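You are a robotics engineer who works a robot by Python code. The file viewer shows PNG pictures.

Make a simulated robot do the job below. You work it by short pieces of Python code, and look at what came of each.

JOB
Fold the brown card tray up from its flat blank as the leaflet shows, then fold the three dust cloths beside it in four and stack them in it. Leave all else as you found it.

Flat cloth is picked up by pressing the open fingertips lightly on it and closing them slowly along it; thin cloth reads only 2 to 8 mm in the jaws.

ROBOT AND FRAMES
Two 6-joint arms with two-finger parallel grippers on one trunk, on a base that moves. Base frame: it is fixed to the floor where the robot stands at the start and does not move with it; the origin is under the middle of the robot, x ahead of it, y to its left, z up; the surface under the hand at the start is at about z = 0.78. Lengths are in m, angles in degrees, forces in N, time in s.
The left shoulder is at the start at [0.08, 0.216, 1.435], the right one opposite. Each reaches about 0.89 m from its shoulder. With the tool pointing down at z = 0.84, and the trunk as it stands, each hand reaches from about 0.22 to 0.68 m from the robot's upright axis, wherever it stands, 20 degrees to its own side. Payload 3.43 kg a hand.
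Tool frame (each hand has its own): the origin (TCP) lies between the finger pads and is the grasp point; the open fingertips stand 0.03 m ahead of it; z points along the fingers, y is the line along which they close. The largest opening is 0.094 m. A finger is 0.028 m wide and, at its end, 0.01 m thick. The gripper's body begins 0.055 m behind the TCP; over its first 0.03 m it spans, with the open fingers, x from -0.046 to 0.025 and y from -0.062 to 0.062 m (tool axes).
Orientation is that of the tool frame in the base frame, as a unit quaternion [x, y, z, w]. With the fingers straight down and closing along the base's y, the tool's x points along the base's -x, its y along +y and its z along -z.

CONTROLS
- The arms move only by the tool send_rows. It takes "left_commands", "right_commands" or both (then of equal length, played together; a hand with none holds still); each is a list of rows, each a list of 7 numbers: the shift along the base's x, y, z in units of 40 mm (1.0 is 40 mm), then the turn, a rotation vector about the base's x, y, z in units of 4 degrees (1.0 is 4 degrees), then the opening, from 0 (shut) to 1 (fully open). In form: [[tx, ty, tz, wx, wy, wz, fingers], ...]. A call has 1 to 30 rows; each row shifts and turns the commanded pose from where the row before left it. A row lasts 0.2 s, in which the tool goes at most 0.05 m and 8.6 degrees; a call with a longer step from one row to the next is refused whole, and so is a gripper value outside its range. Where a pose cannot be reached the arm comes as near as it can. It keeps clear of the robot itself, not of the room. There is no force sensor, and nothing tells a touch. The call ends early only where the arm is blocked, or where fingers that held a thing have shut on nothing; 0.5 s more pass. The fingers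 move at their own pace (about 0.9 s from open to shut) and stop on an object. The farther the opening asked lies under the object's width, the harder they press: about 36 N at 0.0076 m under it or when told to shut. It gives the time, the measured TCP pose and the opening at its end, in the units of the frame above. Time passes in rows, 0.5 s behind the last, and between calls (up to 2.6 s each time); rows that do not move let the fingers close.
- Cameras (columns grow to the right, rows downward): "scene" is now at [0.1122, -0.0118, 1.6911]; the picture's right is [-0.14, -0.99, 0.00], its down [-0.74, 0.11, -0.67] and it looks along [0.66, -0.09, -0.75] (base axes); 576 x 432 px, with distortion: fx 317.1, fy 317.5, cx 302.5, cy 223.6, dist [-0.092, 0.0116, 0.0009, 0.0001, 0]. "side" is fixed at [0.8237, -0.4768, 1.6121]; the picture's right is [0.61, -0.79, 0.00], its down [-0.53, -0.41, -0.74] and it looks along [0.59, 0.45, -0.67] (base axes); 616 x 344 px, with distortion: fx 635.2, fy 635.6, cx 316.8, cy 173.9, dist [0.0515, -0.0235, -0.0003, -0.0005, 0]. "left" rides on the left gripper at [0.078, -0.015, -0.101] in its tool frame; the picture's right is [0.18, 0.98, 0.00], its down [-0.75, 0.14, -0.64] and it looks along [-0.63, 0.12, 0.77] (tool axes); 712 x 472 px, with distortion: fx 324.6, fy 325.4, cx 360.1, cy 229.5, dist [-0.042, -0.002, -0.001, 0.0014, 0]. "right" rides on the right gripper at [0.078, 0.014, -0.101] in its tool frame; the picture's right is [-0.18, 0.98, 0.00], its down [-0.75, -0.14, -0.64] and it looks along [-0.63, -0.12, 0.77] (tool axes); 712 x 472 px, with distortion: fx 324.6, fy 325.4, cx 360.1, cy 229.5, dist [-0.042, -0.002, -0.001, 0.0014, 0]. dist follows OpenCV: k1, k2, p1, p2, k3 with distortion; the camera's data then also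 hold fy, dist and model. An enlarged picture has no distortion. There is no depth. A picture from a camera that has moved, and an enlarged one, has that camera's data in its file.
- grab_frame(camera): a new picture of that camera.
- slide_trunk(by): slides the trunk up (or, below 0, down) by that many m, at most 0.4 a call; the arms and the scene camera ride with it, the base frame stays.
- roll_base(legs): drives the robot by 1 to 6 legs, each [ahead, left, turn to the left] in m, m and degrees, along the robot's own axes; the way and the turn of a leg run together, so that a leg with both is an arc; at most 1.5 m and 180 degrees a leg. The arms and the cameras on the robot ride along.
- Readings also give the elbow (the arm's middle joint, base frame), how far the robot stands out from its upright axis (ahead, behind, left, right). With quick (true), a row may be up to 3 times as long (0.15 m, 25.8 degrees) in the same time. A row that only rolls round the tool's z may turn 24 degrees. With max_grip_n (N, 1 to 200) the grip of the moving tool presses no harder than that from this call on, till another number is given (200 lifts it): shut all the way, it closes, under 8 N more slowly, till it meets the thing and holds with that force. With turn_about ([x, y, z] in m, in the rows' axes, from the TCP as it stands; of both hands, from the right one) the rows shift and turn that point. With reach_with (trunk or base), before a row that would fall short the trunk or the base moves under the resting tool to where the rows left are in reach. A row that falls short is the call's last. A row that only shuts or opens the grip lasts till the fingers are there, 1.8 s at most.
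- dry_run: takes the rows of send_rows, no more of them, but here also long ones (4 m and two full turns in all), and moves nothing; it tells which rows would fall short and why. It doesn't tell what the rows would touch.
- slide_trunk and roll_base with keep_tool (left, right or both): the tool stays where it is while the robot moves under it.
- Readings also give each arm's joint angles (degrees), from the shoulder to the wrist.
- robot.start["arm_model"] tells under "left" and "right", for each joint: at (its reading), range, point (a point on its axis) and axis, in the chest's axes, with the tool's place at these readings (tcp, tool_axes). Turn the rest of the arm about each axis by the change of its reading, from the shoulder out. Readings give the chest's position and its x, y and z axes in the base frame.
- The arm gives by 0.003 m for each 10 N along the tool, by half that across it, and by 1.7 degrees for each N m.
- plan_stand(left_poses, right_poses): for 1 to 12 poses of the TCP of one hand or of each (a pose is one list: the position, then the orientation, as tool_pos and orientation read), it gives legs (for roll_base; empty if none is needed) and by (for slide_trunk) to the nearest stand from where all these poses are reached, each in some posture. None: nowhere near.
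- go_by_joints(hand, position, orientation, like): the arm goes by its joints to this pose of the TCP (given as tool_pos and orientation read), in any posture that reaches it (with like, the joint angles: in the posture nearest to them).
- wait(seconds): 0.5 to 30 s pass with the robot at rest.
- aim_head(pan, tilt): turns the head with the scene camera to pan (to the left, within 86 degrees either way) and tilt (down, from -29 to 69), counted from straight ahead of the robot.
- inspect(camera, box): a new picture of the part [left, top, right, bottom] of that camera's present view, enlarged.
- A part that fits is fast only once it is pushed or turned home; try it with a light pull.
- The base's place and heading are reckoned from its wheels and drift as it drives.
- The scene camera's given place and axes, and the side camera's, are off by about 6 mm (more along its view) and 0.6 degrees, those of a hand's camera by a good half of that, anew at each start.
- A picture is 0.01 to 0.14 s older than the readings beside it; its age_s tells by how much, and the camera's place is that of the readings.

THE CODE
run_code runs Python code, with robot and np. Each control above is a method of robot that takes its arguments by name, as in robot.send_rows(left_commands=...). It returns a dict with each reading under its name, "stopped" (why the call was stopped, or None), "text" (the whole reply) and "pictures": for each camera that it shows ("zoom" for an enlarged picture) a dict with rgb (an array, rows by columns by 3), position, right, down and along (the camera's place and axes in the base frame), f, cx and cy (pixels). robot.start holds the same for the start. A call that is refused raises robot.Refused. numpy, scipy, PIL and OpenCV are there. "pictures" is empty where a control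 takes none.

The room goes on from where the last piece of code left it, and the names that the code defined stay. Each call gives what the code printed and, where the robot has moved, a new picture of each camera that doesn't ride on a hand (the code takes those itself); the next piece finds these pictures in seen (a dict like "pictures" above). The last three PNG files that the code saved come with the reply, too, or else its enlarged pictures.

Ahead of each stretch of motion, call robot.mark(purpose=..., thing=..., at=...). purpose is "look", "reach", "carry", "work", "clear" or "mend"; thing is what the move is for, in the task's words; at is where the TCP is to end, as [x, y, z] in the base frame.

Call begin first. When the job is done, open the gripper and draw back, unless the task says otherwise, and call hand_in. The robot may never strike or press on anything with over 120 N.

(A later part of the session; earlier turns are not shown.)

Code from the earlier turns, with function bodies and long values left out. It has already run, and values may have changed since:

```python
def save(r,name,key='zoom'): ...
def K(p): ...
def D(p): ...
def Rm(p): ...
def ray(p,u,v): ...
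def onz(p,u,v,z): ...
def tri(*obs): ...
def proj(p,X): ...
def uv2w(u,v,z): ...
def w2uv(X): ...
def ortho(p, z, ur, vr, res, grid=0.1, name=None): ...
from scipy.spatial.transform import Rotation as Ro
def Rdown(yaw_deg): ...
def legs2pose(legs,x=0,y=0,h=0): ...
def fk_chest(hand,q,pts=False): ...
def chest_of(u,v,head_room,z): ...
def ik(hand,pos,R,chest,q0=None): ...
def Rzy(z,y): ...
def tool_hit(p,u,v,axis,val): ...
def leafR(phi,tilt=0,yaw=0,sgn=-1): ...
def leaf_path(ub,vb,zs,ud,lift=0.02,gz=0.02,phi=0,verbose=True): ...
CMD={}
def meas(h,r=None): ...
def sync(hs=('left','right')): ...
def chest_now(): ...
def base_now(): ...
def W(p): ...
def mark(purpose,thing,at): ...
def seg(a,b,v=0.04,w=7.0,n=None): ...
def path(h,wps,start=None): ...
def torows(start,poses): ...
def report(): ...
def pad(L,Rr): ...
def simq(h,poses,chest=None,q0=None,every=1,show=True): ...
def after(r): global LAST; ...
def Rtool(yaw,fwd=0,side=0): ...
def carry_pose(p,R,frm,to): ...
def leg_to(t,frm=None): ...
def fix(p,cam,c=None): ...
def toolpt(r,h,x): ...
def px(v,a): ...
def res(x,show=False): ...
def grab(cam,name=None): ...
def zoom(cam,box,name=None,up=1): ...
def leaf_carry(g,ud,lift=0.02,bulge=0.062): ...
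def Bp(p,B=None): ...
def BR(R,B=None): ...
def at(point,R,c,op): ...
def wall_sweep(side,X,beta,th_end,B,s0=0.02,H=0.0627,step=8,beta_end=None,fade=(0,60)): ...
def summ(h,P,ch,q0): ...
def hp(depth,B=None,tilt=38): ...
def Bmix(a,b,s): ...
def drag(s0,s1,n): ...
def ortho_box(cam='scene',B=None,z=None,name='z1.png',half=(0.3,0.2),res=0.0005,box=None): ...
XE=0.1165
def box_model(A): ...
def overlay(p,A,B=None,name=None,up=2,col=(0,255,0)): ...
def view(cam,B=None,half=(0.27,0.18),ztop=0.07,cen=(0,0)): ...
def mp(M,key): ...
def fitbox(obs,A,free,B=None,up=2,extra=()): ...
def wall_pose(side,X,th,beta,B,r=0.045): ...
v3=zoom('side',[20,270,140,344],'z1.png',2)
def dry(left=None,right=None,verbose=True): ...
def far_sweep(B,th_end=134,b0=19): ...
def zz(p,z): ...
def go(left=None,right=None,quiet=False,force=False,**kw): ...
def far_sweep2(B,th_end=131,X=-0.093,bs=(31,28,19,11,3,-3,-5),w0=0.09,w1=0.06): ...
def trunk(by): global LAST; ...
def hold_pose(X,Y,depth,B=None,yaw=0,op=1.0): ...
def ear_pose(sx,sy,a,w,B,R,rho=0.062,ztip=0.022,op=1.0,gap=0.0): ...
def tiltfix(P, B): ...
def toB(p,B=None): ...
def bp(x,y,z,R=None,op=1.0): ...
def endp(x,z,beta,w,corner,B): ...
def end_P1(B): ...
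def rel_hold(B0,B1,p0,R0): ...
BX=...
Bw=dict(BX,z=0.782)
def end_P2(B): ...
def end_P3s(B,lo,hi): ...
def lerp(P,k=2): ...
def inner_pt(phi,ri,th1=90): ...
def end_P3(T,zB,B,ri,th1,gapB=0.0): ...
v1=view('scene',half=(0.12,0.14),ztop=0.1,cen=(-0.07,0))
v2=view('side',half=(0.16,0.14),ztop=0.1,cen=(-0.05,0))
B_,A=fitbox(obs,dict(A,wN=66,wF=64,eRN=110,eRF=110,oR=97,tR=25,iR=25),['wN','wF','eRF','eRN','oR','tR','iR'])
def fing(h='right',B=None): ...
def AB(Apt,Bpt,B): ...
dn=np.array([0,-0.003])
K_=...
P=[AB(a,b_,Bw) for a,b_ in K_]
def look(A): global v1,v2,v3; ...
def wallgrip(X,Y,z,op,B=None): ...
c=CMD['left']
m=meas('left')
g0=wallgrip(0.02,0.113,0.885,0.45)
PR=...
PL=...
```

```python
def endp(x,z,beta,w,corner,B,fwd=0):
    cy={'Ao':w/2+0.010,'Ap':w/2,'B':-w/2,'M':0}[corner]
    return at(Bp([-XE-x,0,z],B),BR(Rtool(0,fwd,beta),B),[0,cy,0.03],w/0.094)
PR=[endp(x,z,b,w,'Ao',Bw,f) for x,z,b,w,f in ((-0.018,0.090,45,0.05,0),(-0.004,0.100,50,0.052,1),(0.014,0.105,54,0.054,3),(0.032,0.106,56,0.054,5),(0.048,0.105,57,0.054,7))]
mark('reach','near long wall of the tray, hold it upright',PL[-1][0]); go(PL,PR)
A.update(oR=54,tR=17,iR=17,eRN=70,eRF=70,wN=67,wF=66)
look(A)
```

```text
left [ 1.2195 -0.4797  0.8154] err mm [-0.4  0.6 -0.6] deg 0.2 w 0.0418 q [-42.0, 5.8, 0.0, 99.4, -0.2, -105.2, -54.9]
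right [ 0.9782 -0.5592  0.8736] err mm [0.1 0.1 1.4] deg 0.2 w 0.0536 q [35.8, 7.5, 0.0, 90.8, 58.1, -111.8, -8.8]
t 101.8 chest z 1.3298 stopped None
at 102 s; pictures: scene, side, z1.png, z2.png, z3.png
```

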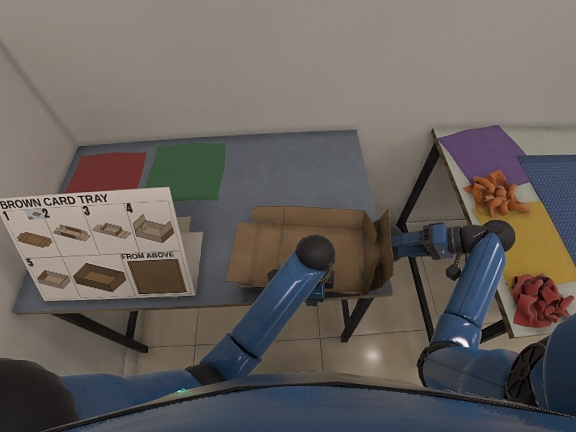

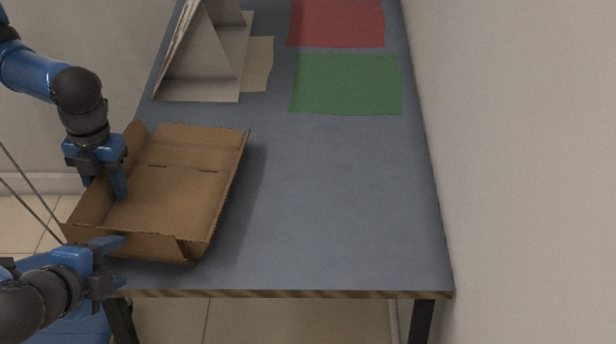

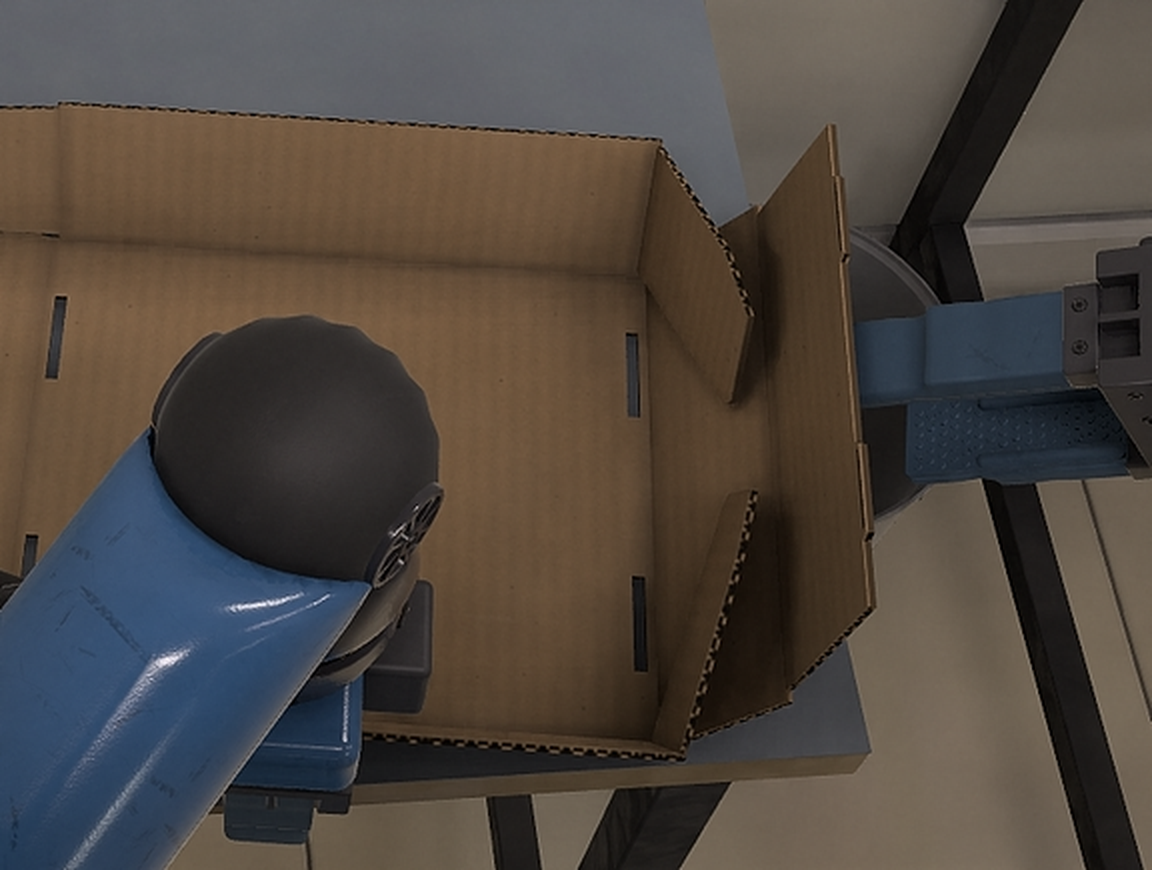

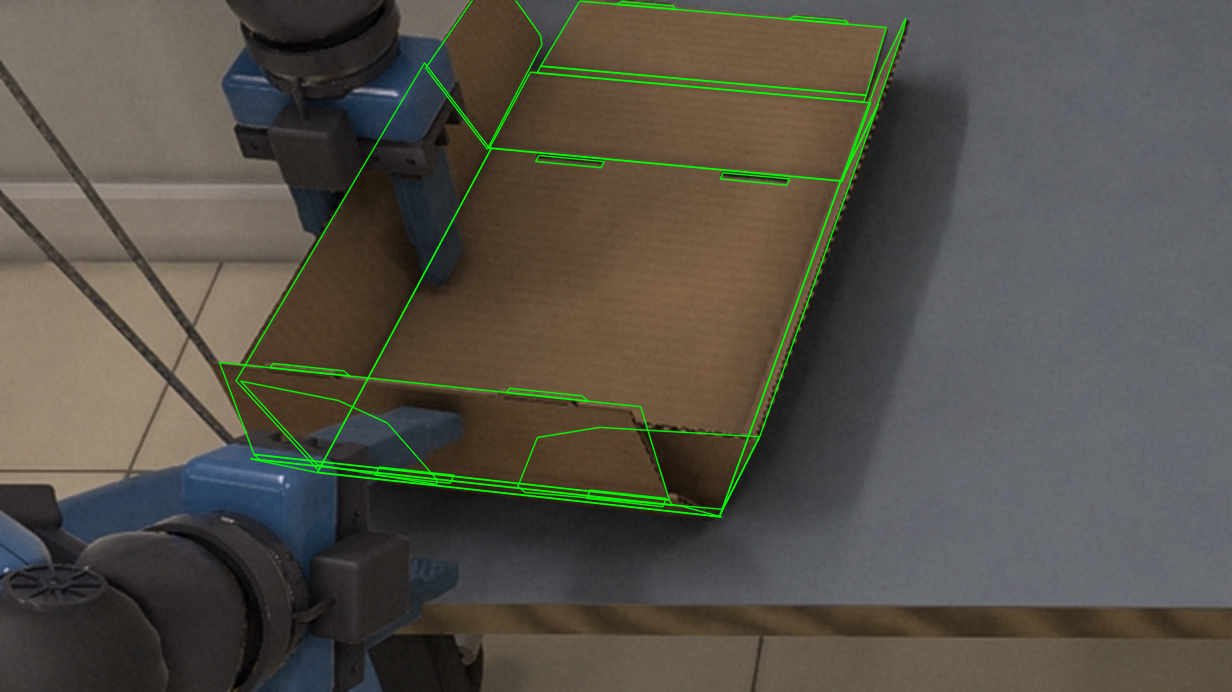

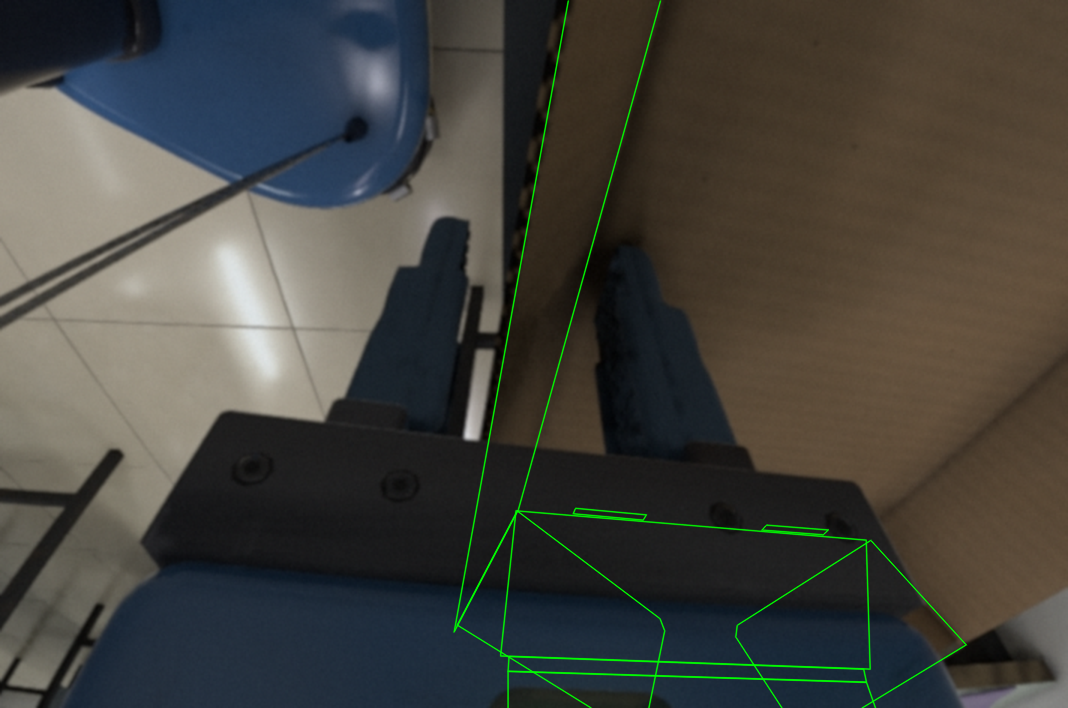

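```python
PL=[wallgrip(0.02,Y,0.816,op) for Y,op in ((0.109,0.33),(0.104,0.2),(0.099,0.08),(0.097,0.0),(0.097,0.0),(0.097,0.0))]+[wallgrip(0.02,0.097,z,0.0) for z in (0.810,0.805)]
mark('work','near long wall of the tray, hold it upright',PL[-1][0]); go(PL)
A.update(wN=90,eRN=80); look(A)
```

```text
left [ 1.2167 -0.4953  0.8161] err mm [-1.1  0.9 11.1] deg 0.4 w 0.0063 q [-40.7, 8.1, 0.0, 96.4, -0.3, -104.4, -56.2]
right [ 0.9787 -0.5573  0.8741] err mm [0.5 2.1 1.9] deg 0.3 w 0.0536 q [35.8, 7.5, 0.0, 90.6, 58.0, -111.7, -9.0]
t 103.7 chest z 1.3304 stopped None
at 104 s; pictures: scene, side, z1.png, z2.png, z3.png
```

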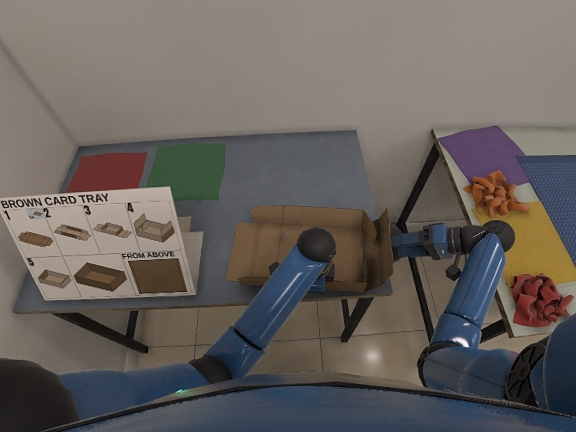

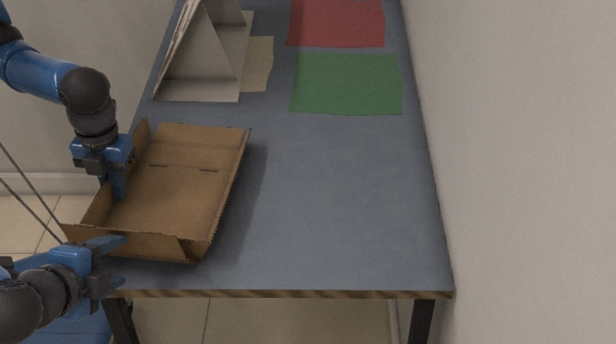

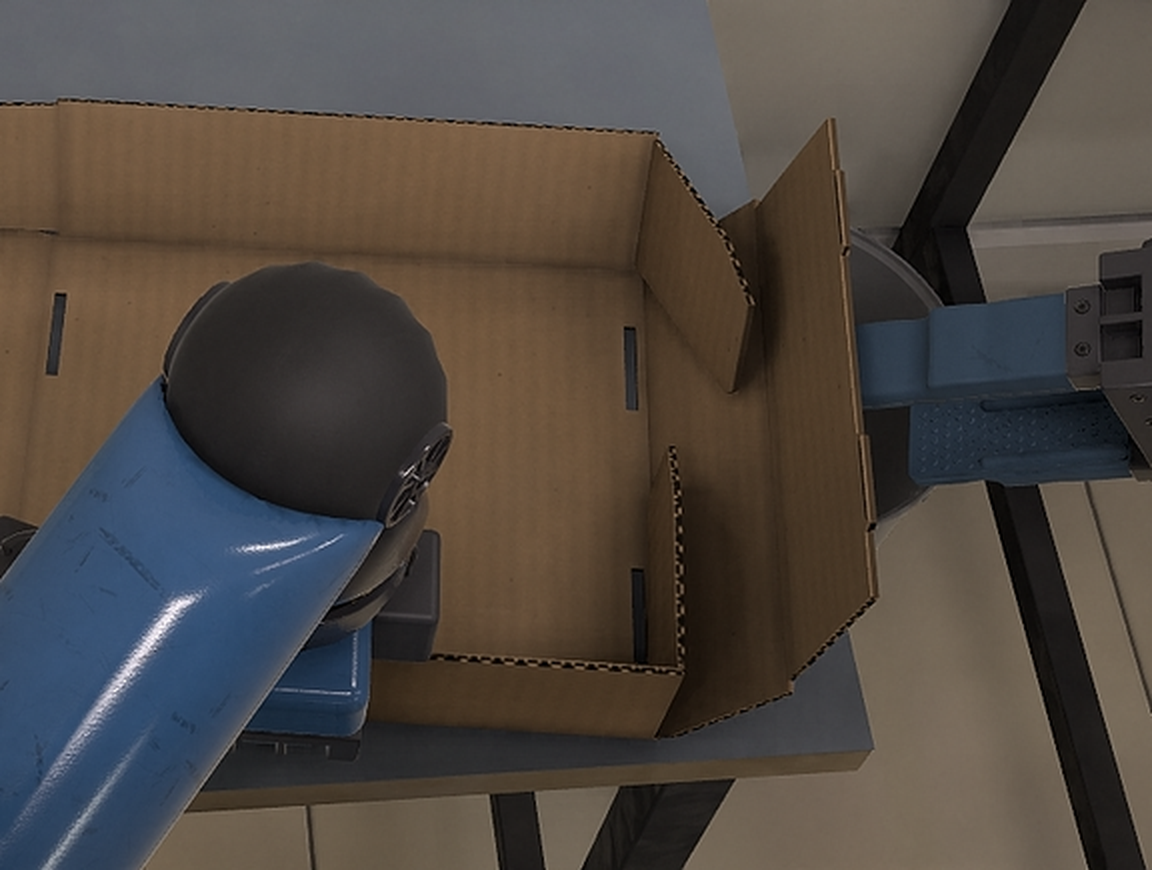

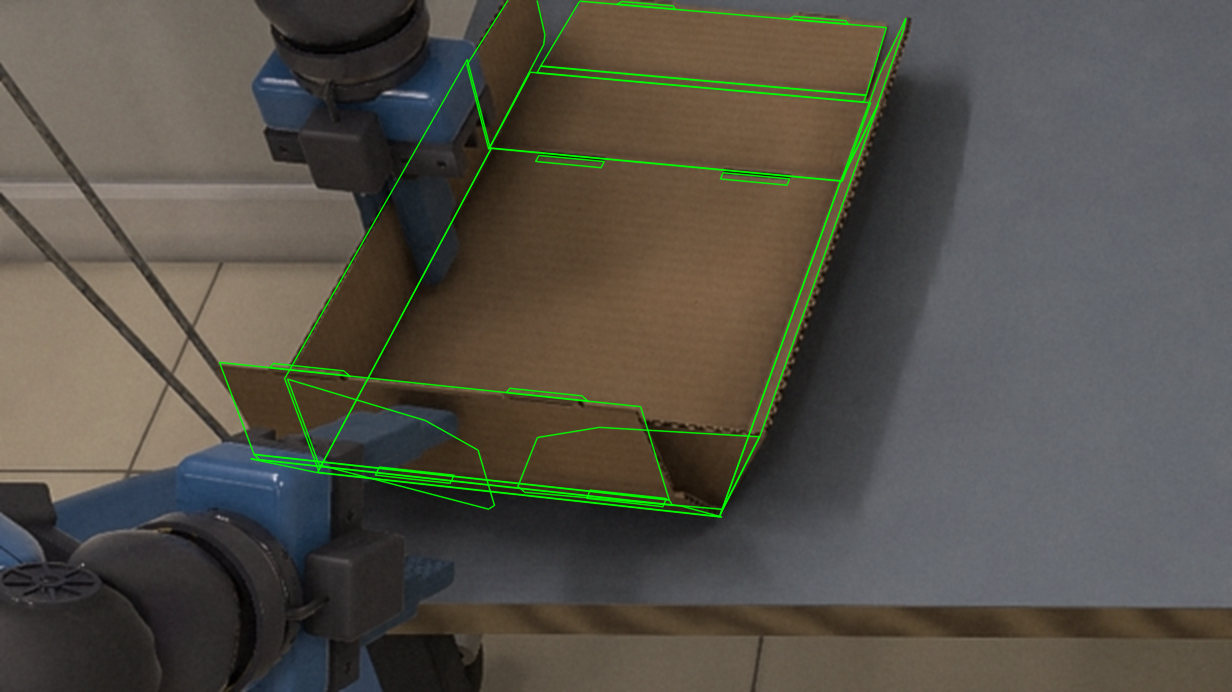

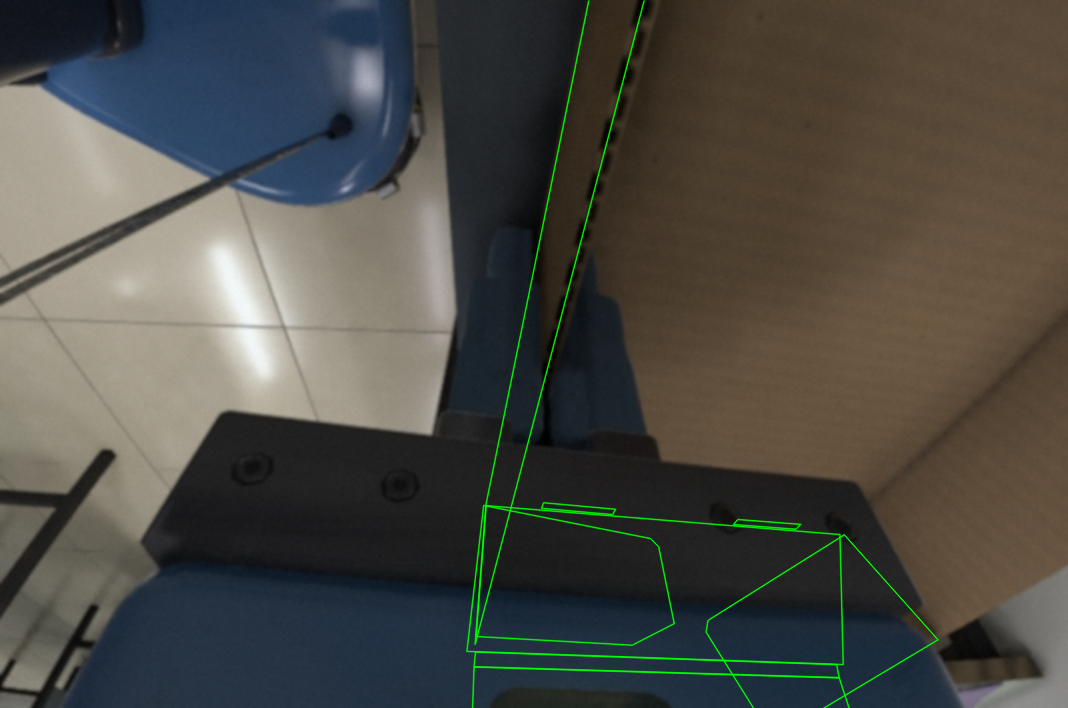

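```python
BX,A=fitbox([(v1,('slot-1-1','b'),(629,327)),(v1,('slot-1-1','a'),(632,410)),(v1,('slot-11','a'),(637,569)),(v1,('slot1-1','b'),(60,293)),(v1,('slot1-1','a'),(52,375)),(v1,('wF',3),(657,133)),(v1,('wN',3),(683,670)),(v1,('oR',3),(755,200)),(v1,('iR',3),(832,119)),(v1,('iR',2),(876,598)),(v1,('eRN',3),(673,450)),(v1,('eRF',3),(751,303)),(v2,('iL',3),(888,25)),(v2,('iR',3),(638,410)),(v2,('wF',3),(764,434))],A,['u','v','yaw','wN','wF','eRF','eRN','oR','iR'])
Bw=dict(BX,z=0.782)
P=[endp(*inner_pt(ph,0.048,t1),b,w,'Ao',Bw,f) for t1,ph,b,w,f in ((58,35,57,0.054,6),(68,38,58,0.056,4),(78,41,59,0.058,2),(87,45,58,0.060,0))]
S2_=[(143,0.047,0.047,90),(151,0.047,0.046,90),(159,0.047,0.046,90),(166,0.047,0.045,90)]
P+=[end_P3(T,z,Bw,r,t1,0.002)[0] for T,z,r,t1 in S2_]
mark('work','right inner wall of the tray, fold over the ears',P[-1][0]); go(right=P); print(fing())
A.update(oR=91,tR=36,iR=36,eRN=91,eRF=105,wF=72); look(A)
```

```text
{'u': 1.1906, 'v': -0.59, 'yaw': -7.6078, 'wN': 91.5729, 'wF': 63.5297, 'eRF': 72.9278, 'eRN': 86.6312, 'oR': 56.9721, 'iR': 5.507} res mm [ 0.3  1.   0.   0.9 -0.1  1.   0.2  0.3 -0.5  0.   0.5 -0.4 -0.  -0.2
  1.3 -0.5  0.9 -1.4  0.3  0.6  0.2 -1.7  0.   0.2  0.5 -1.6 -0.8 -1.4
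  0.7 -1.3]
left [ 1.2168 -0.4956  0.816 ] err mm [-1.1  0.6 11. ] deg 0.3 w 0.0063 q [-40.6, 8.0, 0.0, 96.5, -0.1, -104.5, -56.1]
right [ 1.078  -0.5738  0.8743] err mm [-2.1  1.5  3.4] deg 0.6 w 0.0611 q [12.3, 5.2, 0.0, 104.4, 35.6, -108.9, 6.7]
t 105.6 chest z 1.3299 stopped None
{'Ao': (-0.0532, 0.0898), 'Ap': (-0.0448, 0.0842), 'B': (0.006, 0.0504)}
at 106 s; pictures: scene, side, z1.png, z2.png, z3.png
```

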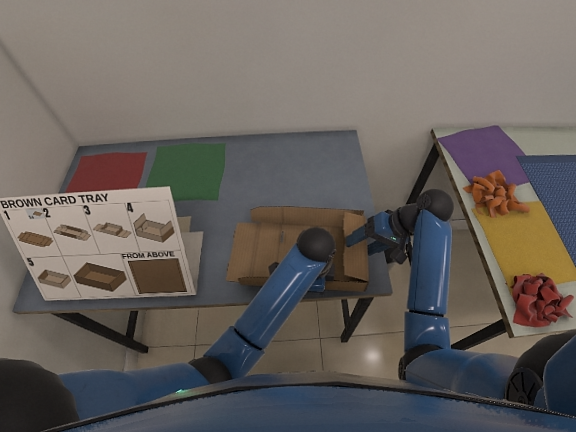

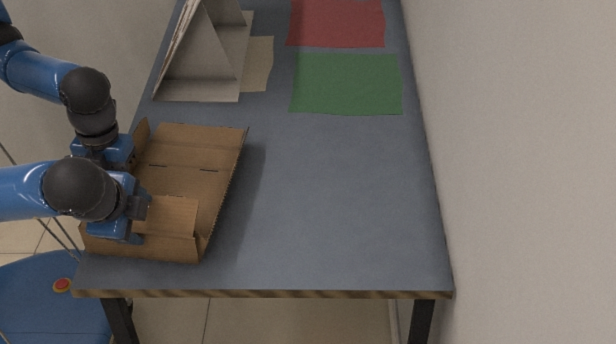

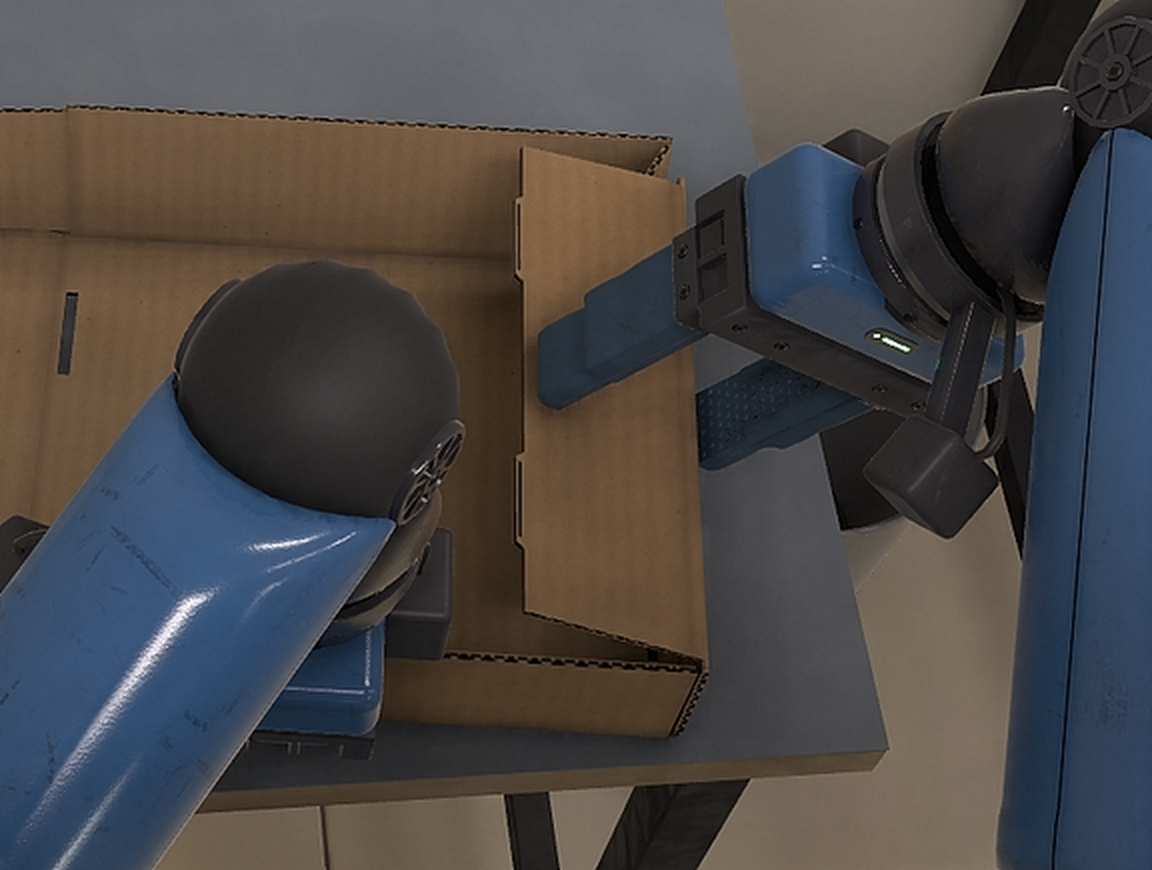

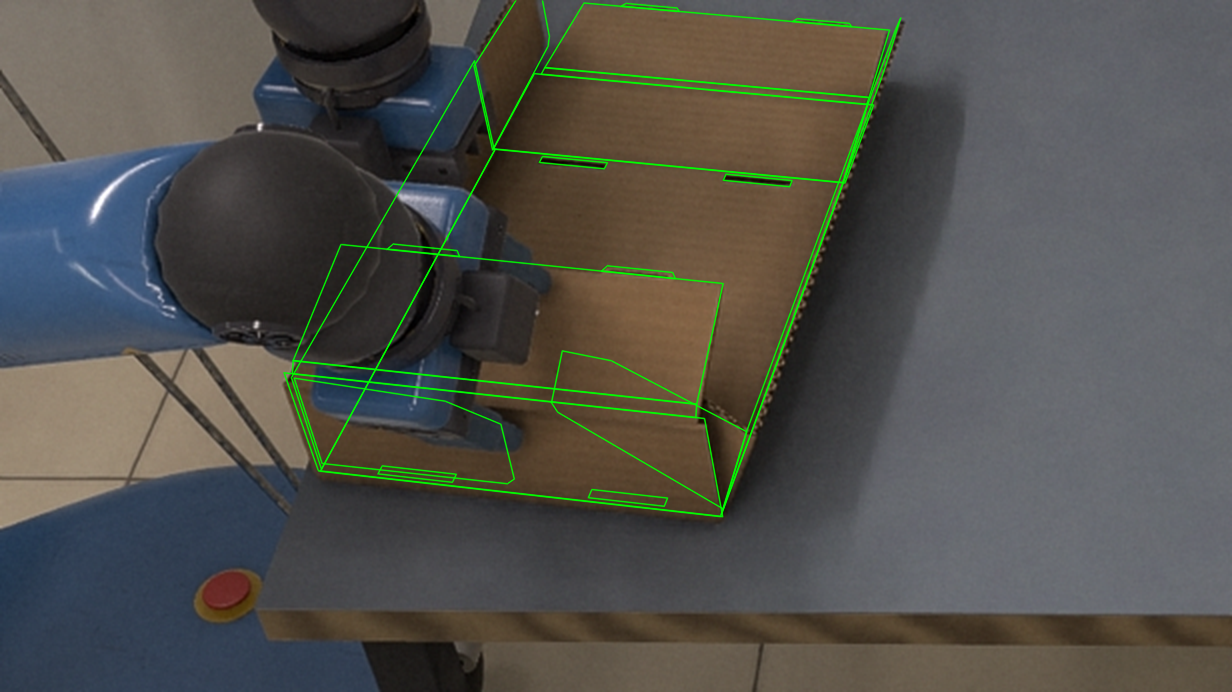

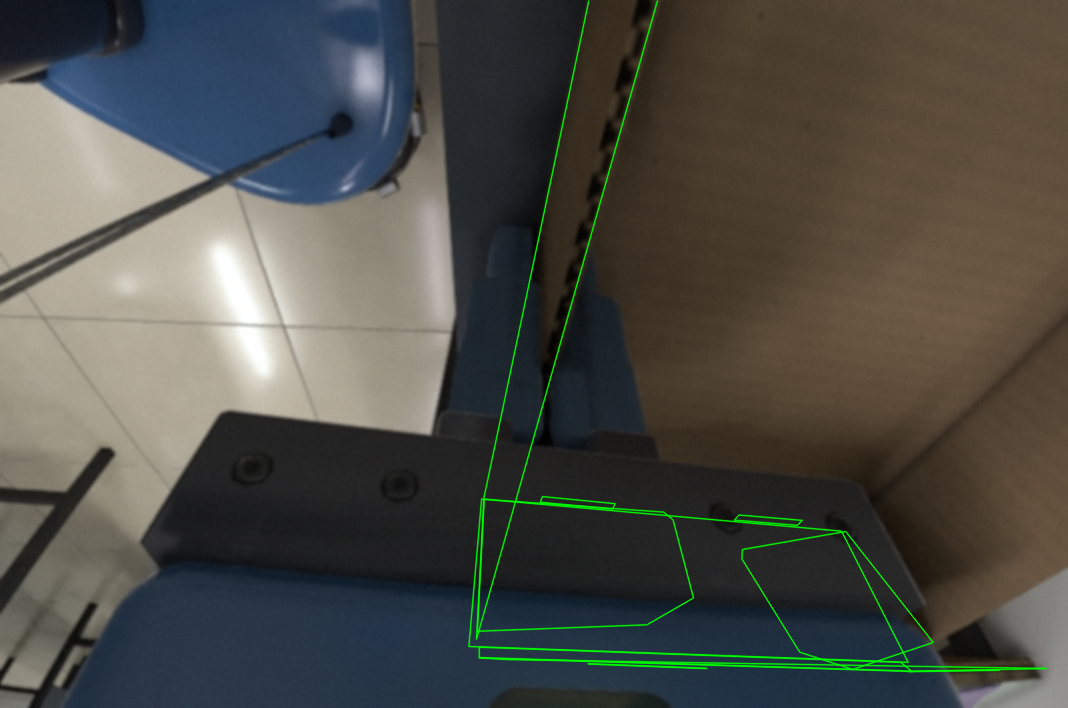

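```python
c=CMD['left']; piv=Bp([0.02,0.097,0]); Rt=BR(Ro.from_euler('x',-1.5,degrees=True))*BR(Ro.identity()).inv()
Lq=(piv+Rt.apply(c[0]-piv),Rt*c[1],0.0); print(toB(c[0]),toB(Lq[0]),toB(Lq[0]-Lq[1].apply([0,0,0.1])))
S3_=[(173,0.046,0.045,90),(180,0.045,0.045,90),(187,0.043,0.045,90),(194,0.041,0.045,90)]
P=[end_P3(T,z,Bw,r,t1,0.001)[0] for T,z,r,t1 in S3_]
go([Lq],P); print(fing())
A.update(oR=90,tR=49,iR=49,eRN=91,eRF=105,wF=86,wN=90); look(A)
```

```text
[0.0146 0.0967 0.0242] [0.0146 0.0973 0.0242] [0.0146 0.0999 0.1242]
left [ 1.2168 -0.4951  0.816 ] err mm [-1.2  0.5 11. ] deg 0.2 w 0.0063 q [-40.9, 7.5, 0.0, 97.2, -0.8, -103.7, -55.9]
right [ 1.0861 -0.575   0.8665] err mm [-2.4  1.4  6.5] deg 0.8 w 0.0544 q [3.7, 5.7, 0.0, 106.7, 19.3, -109.8, 10.1]
t 107.0 chest z 1.3299 stopped None
{'Ao': (-0.0557, 0.0676), 'Ap': (-0.0462, 0.0645), 'B': (0.0055, 0.0475)}
at 107 s; pictures: scene, side, z1.png, z2.png, z3.png
```

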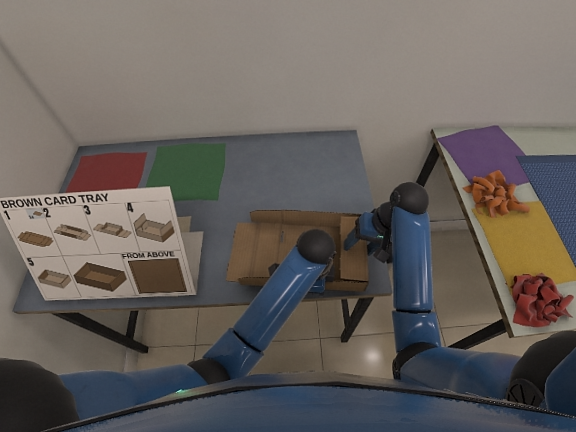

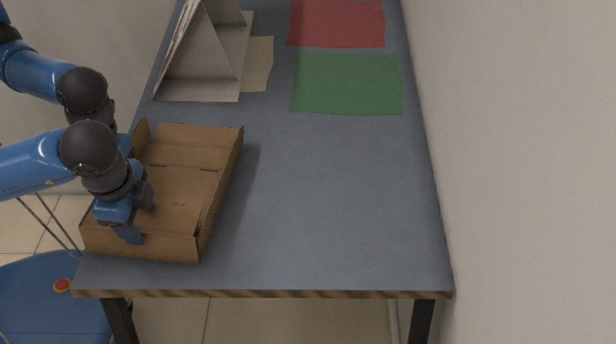

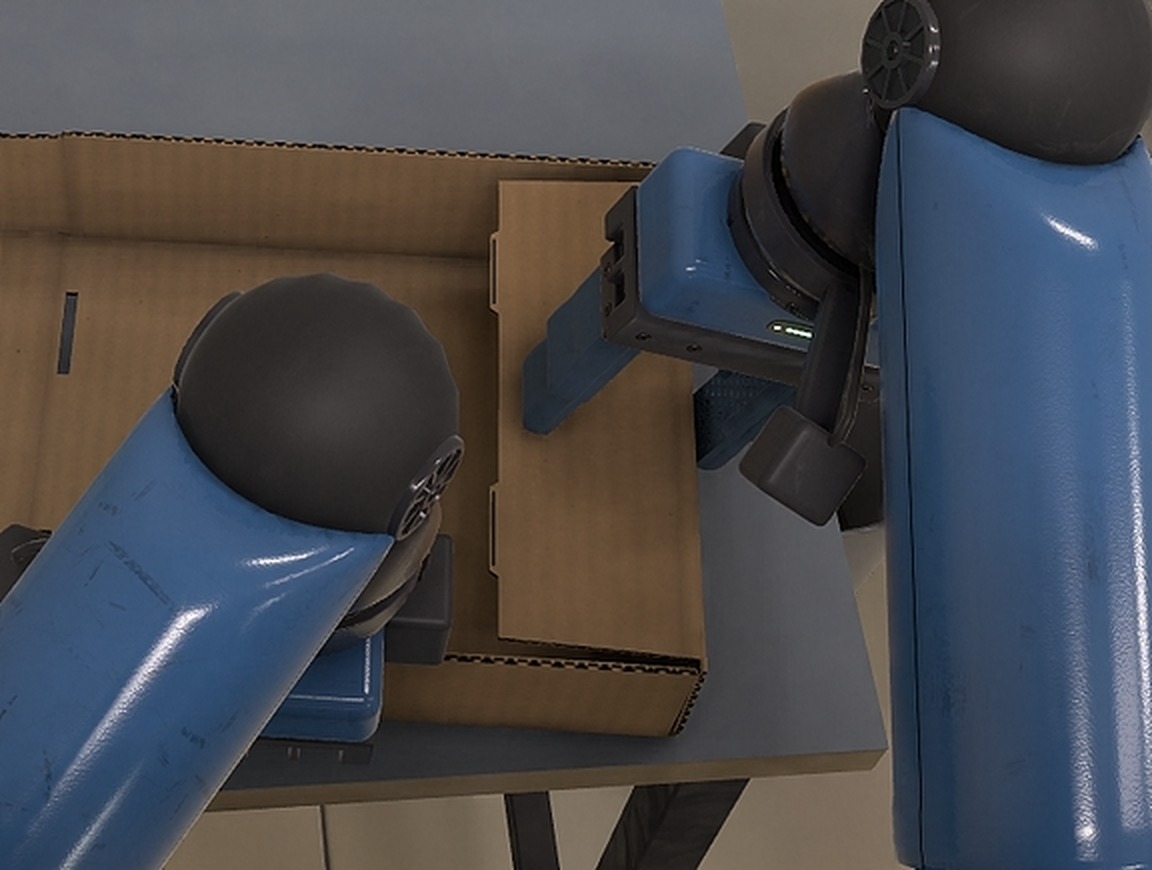

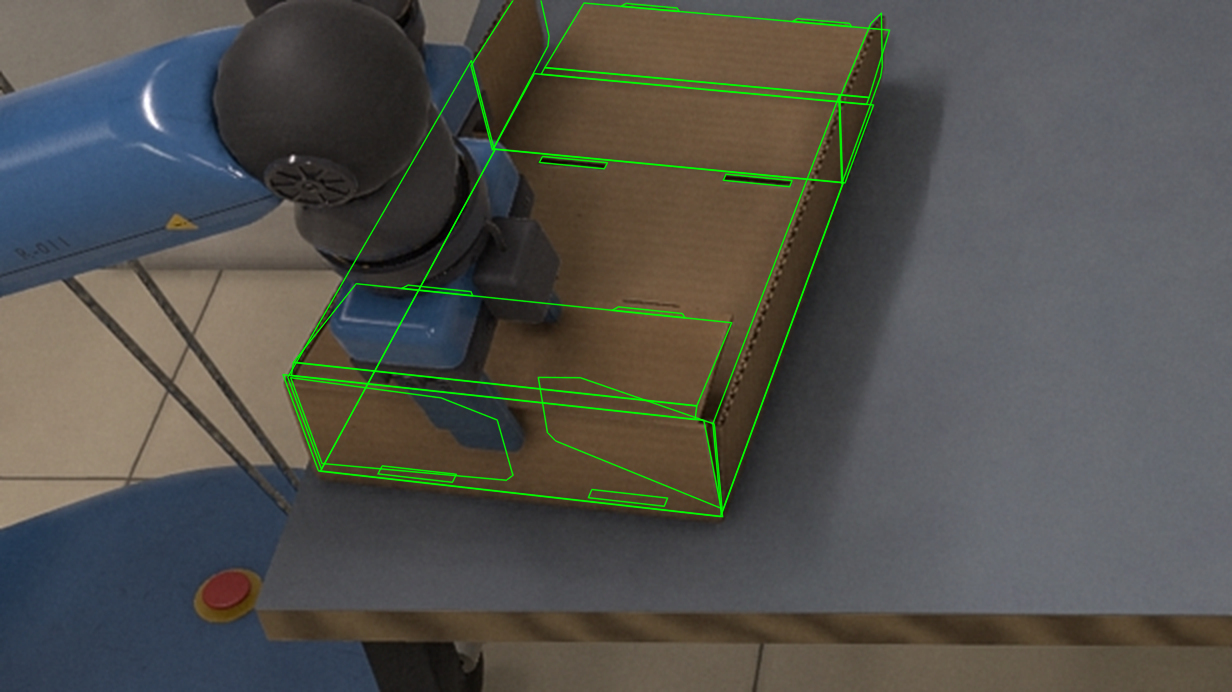

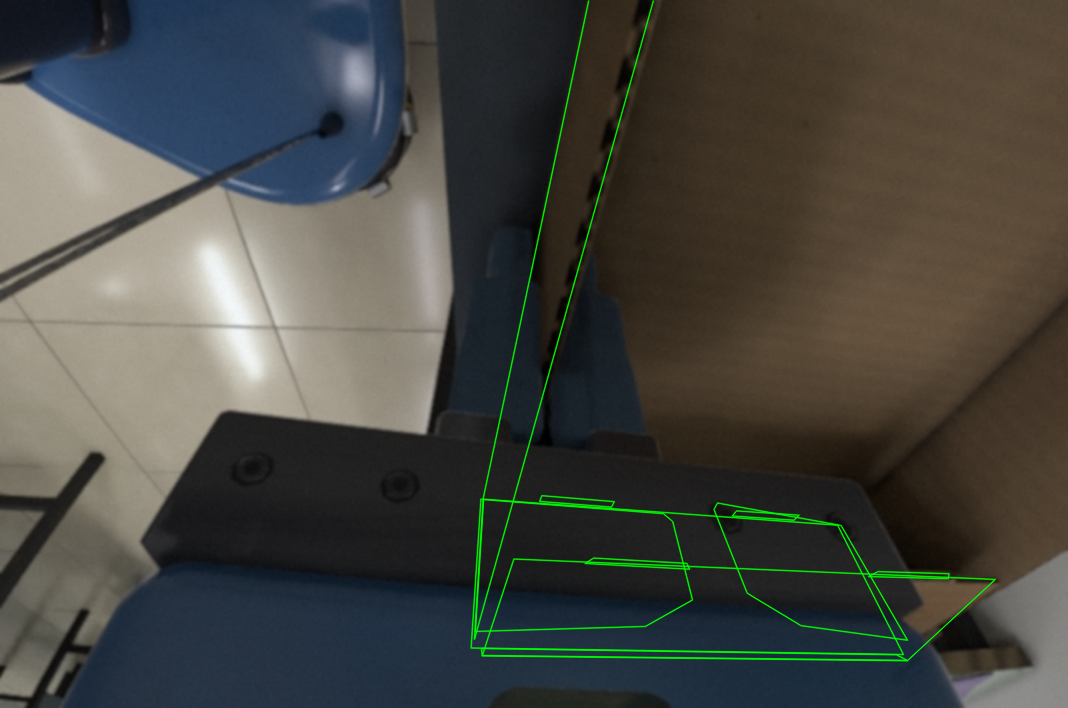

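```python
S3_=[(200,0.039,0.045,90),(206,0.037,0.045,90),(212,0.035,0.044,90),(218,0.033,0.044,90)]
P=[end_P3(T,z,Bw,r,t1,0.0)[0] for T,z,r,t1 in S3_]
go(right=P); print(fing())
A.update(oR=89,tR=58,iR=58,eRN=91,eRF=98,wF=89,wN=90); look(A)
```

```text
left [ 1.2168 -0.4955  0.816 ] err mm [-1.1  0.1 11. ] deg 0.6 w 0.0063 q [-40.7, 7.8, 0.0, 96.7, -0.5, -103.9, -56.0]
right [ 1.0868 -0.5753  0.859 ] err mm [-2.5  1.2 10.6] deg 0.5 w 0.0459 q [-0.5, 6.2, 0.0, 105.9, 10.9, -110.2, 11.5]
t 108.0 chest z 1.3301 stopped None
{'Ao': (-0.0495, 0.0534), 'Ap': (-0.0396, 0.0516), 'B': (0.0055, 0.0434)}
at 108 s; pictures: scene, side, z1.png, z2.png, z3.png
```

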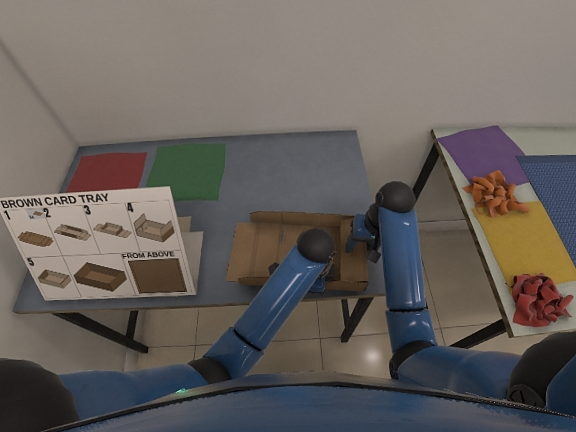

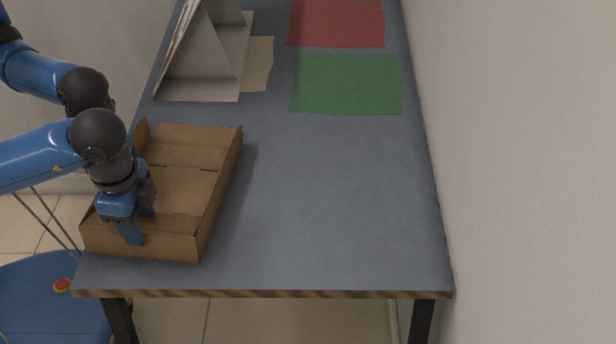

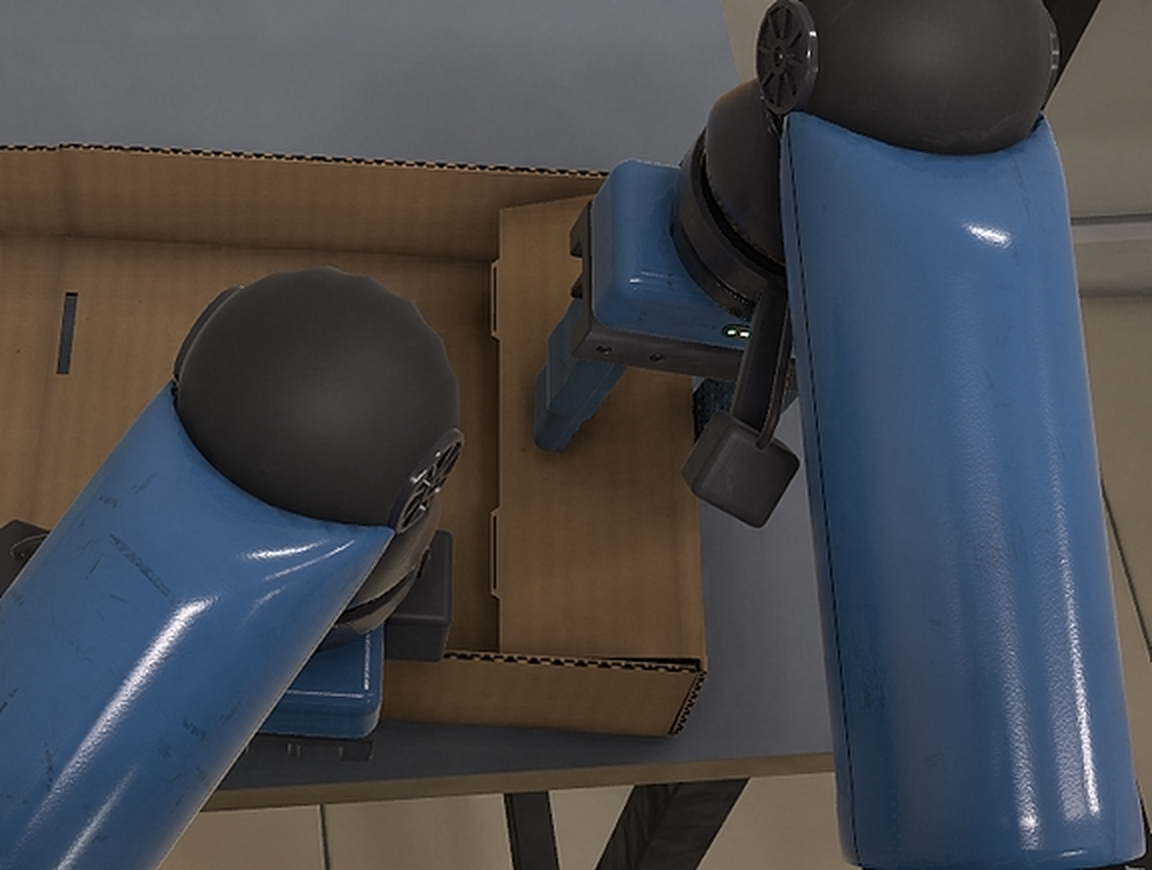

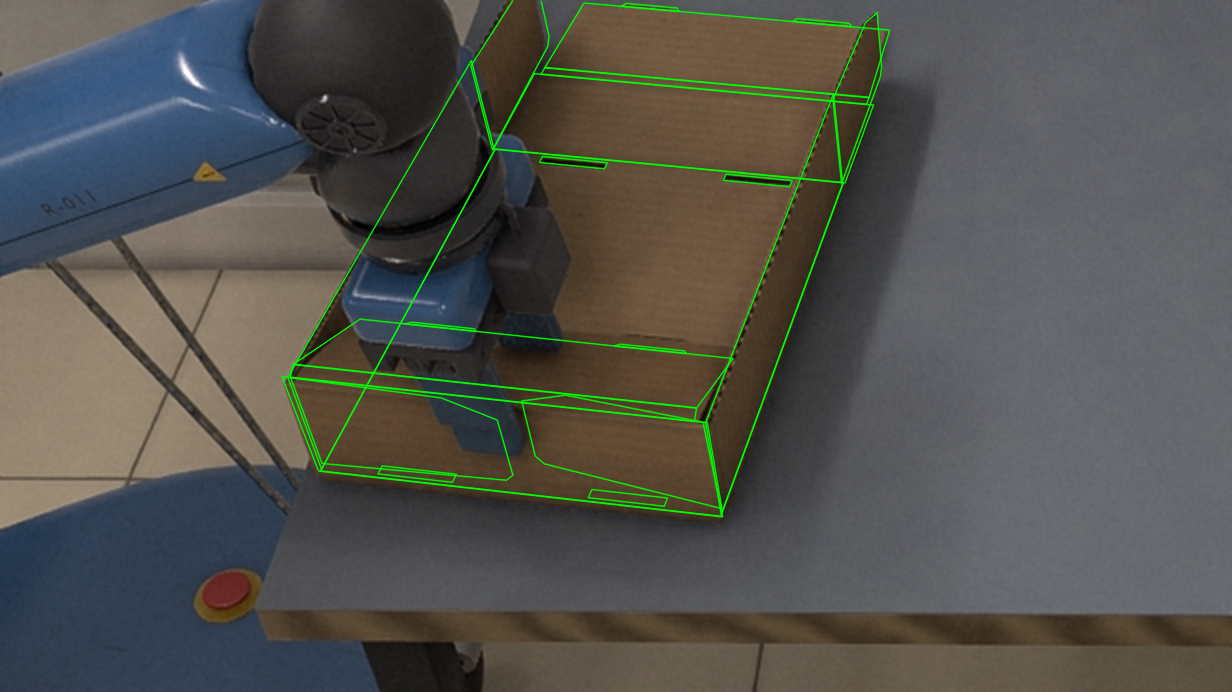

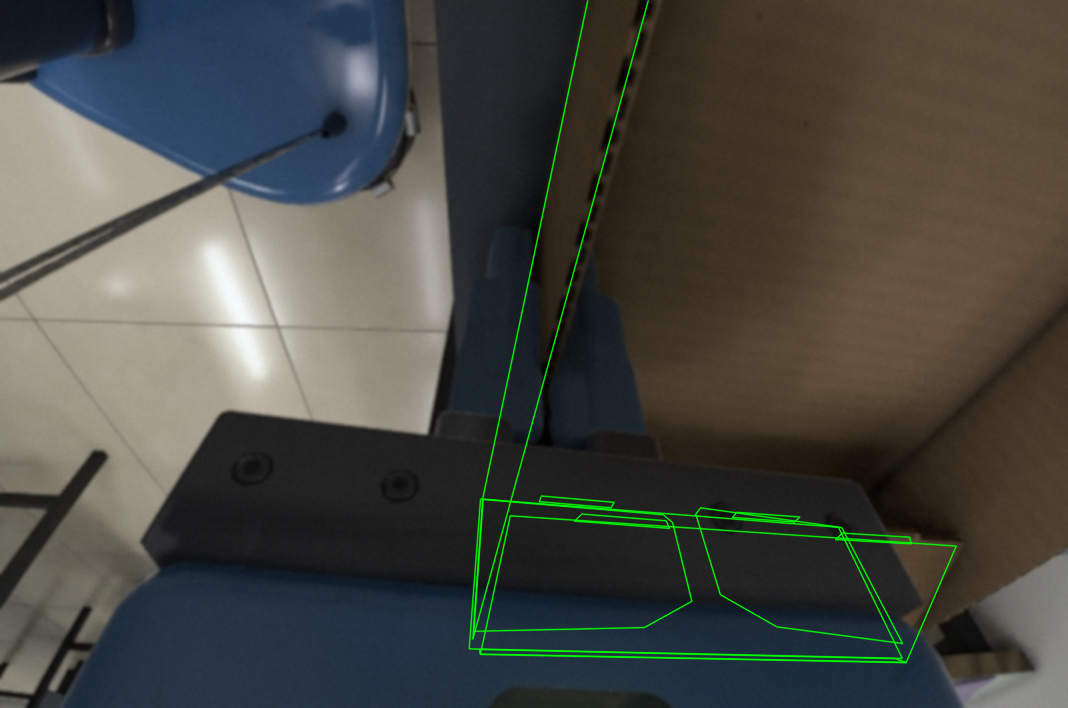

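```python
z1=zoom('side',[165,205,235,268],'z1.png',2); z2=zoom('scene',[325,200,385,245],'z2.png',2); z3=grab('right','z3.png')
_,A=fitbox([(v1,('iR',3),(500,210)),(v1,('iR',2),(501,652)),(v1,('wF',2,3),(300,155)),(v1,('wN',3),(699,668)),(v1,('oR',2),(703,668)),(v2,('iR',3),(735,349))],A,['wN','wF','oR','iR'])
```

```text
{'wN': 91.5811, 'wF': 88.2589, 'oR': 91.3357, 'iR': 51.6486} res mm [ 2.1 -1.1  0.5  3.6 -0.  -0.8  0.  -1.8  1.6 -0.4 -1.6]
at 108 s; pictures: z1.png, z2.png, z3.png
```

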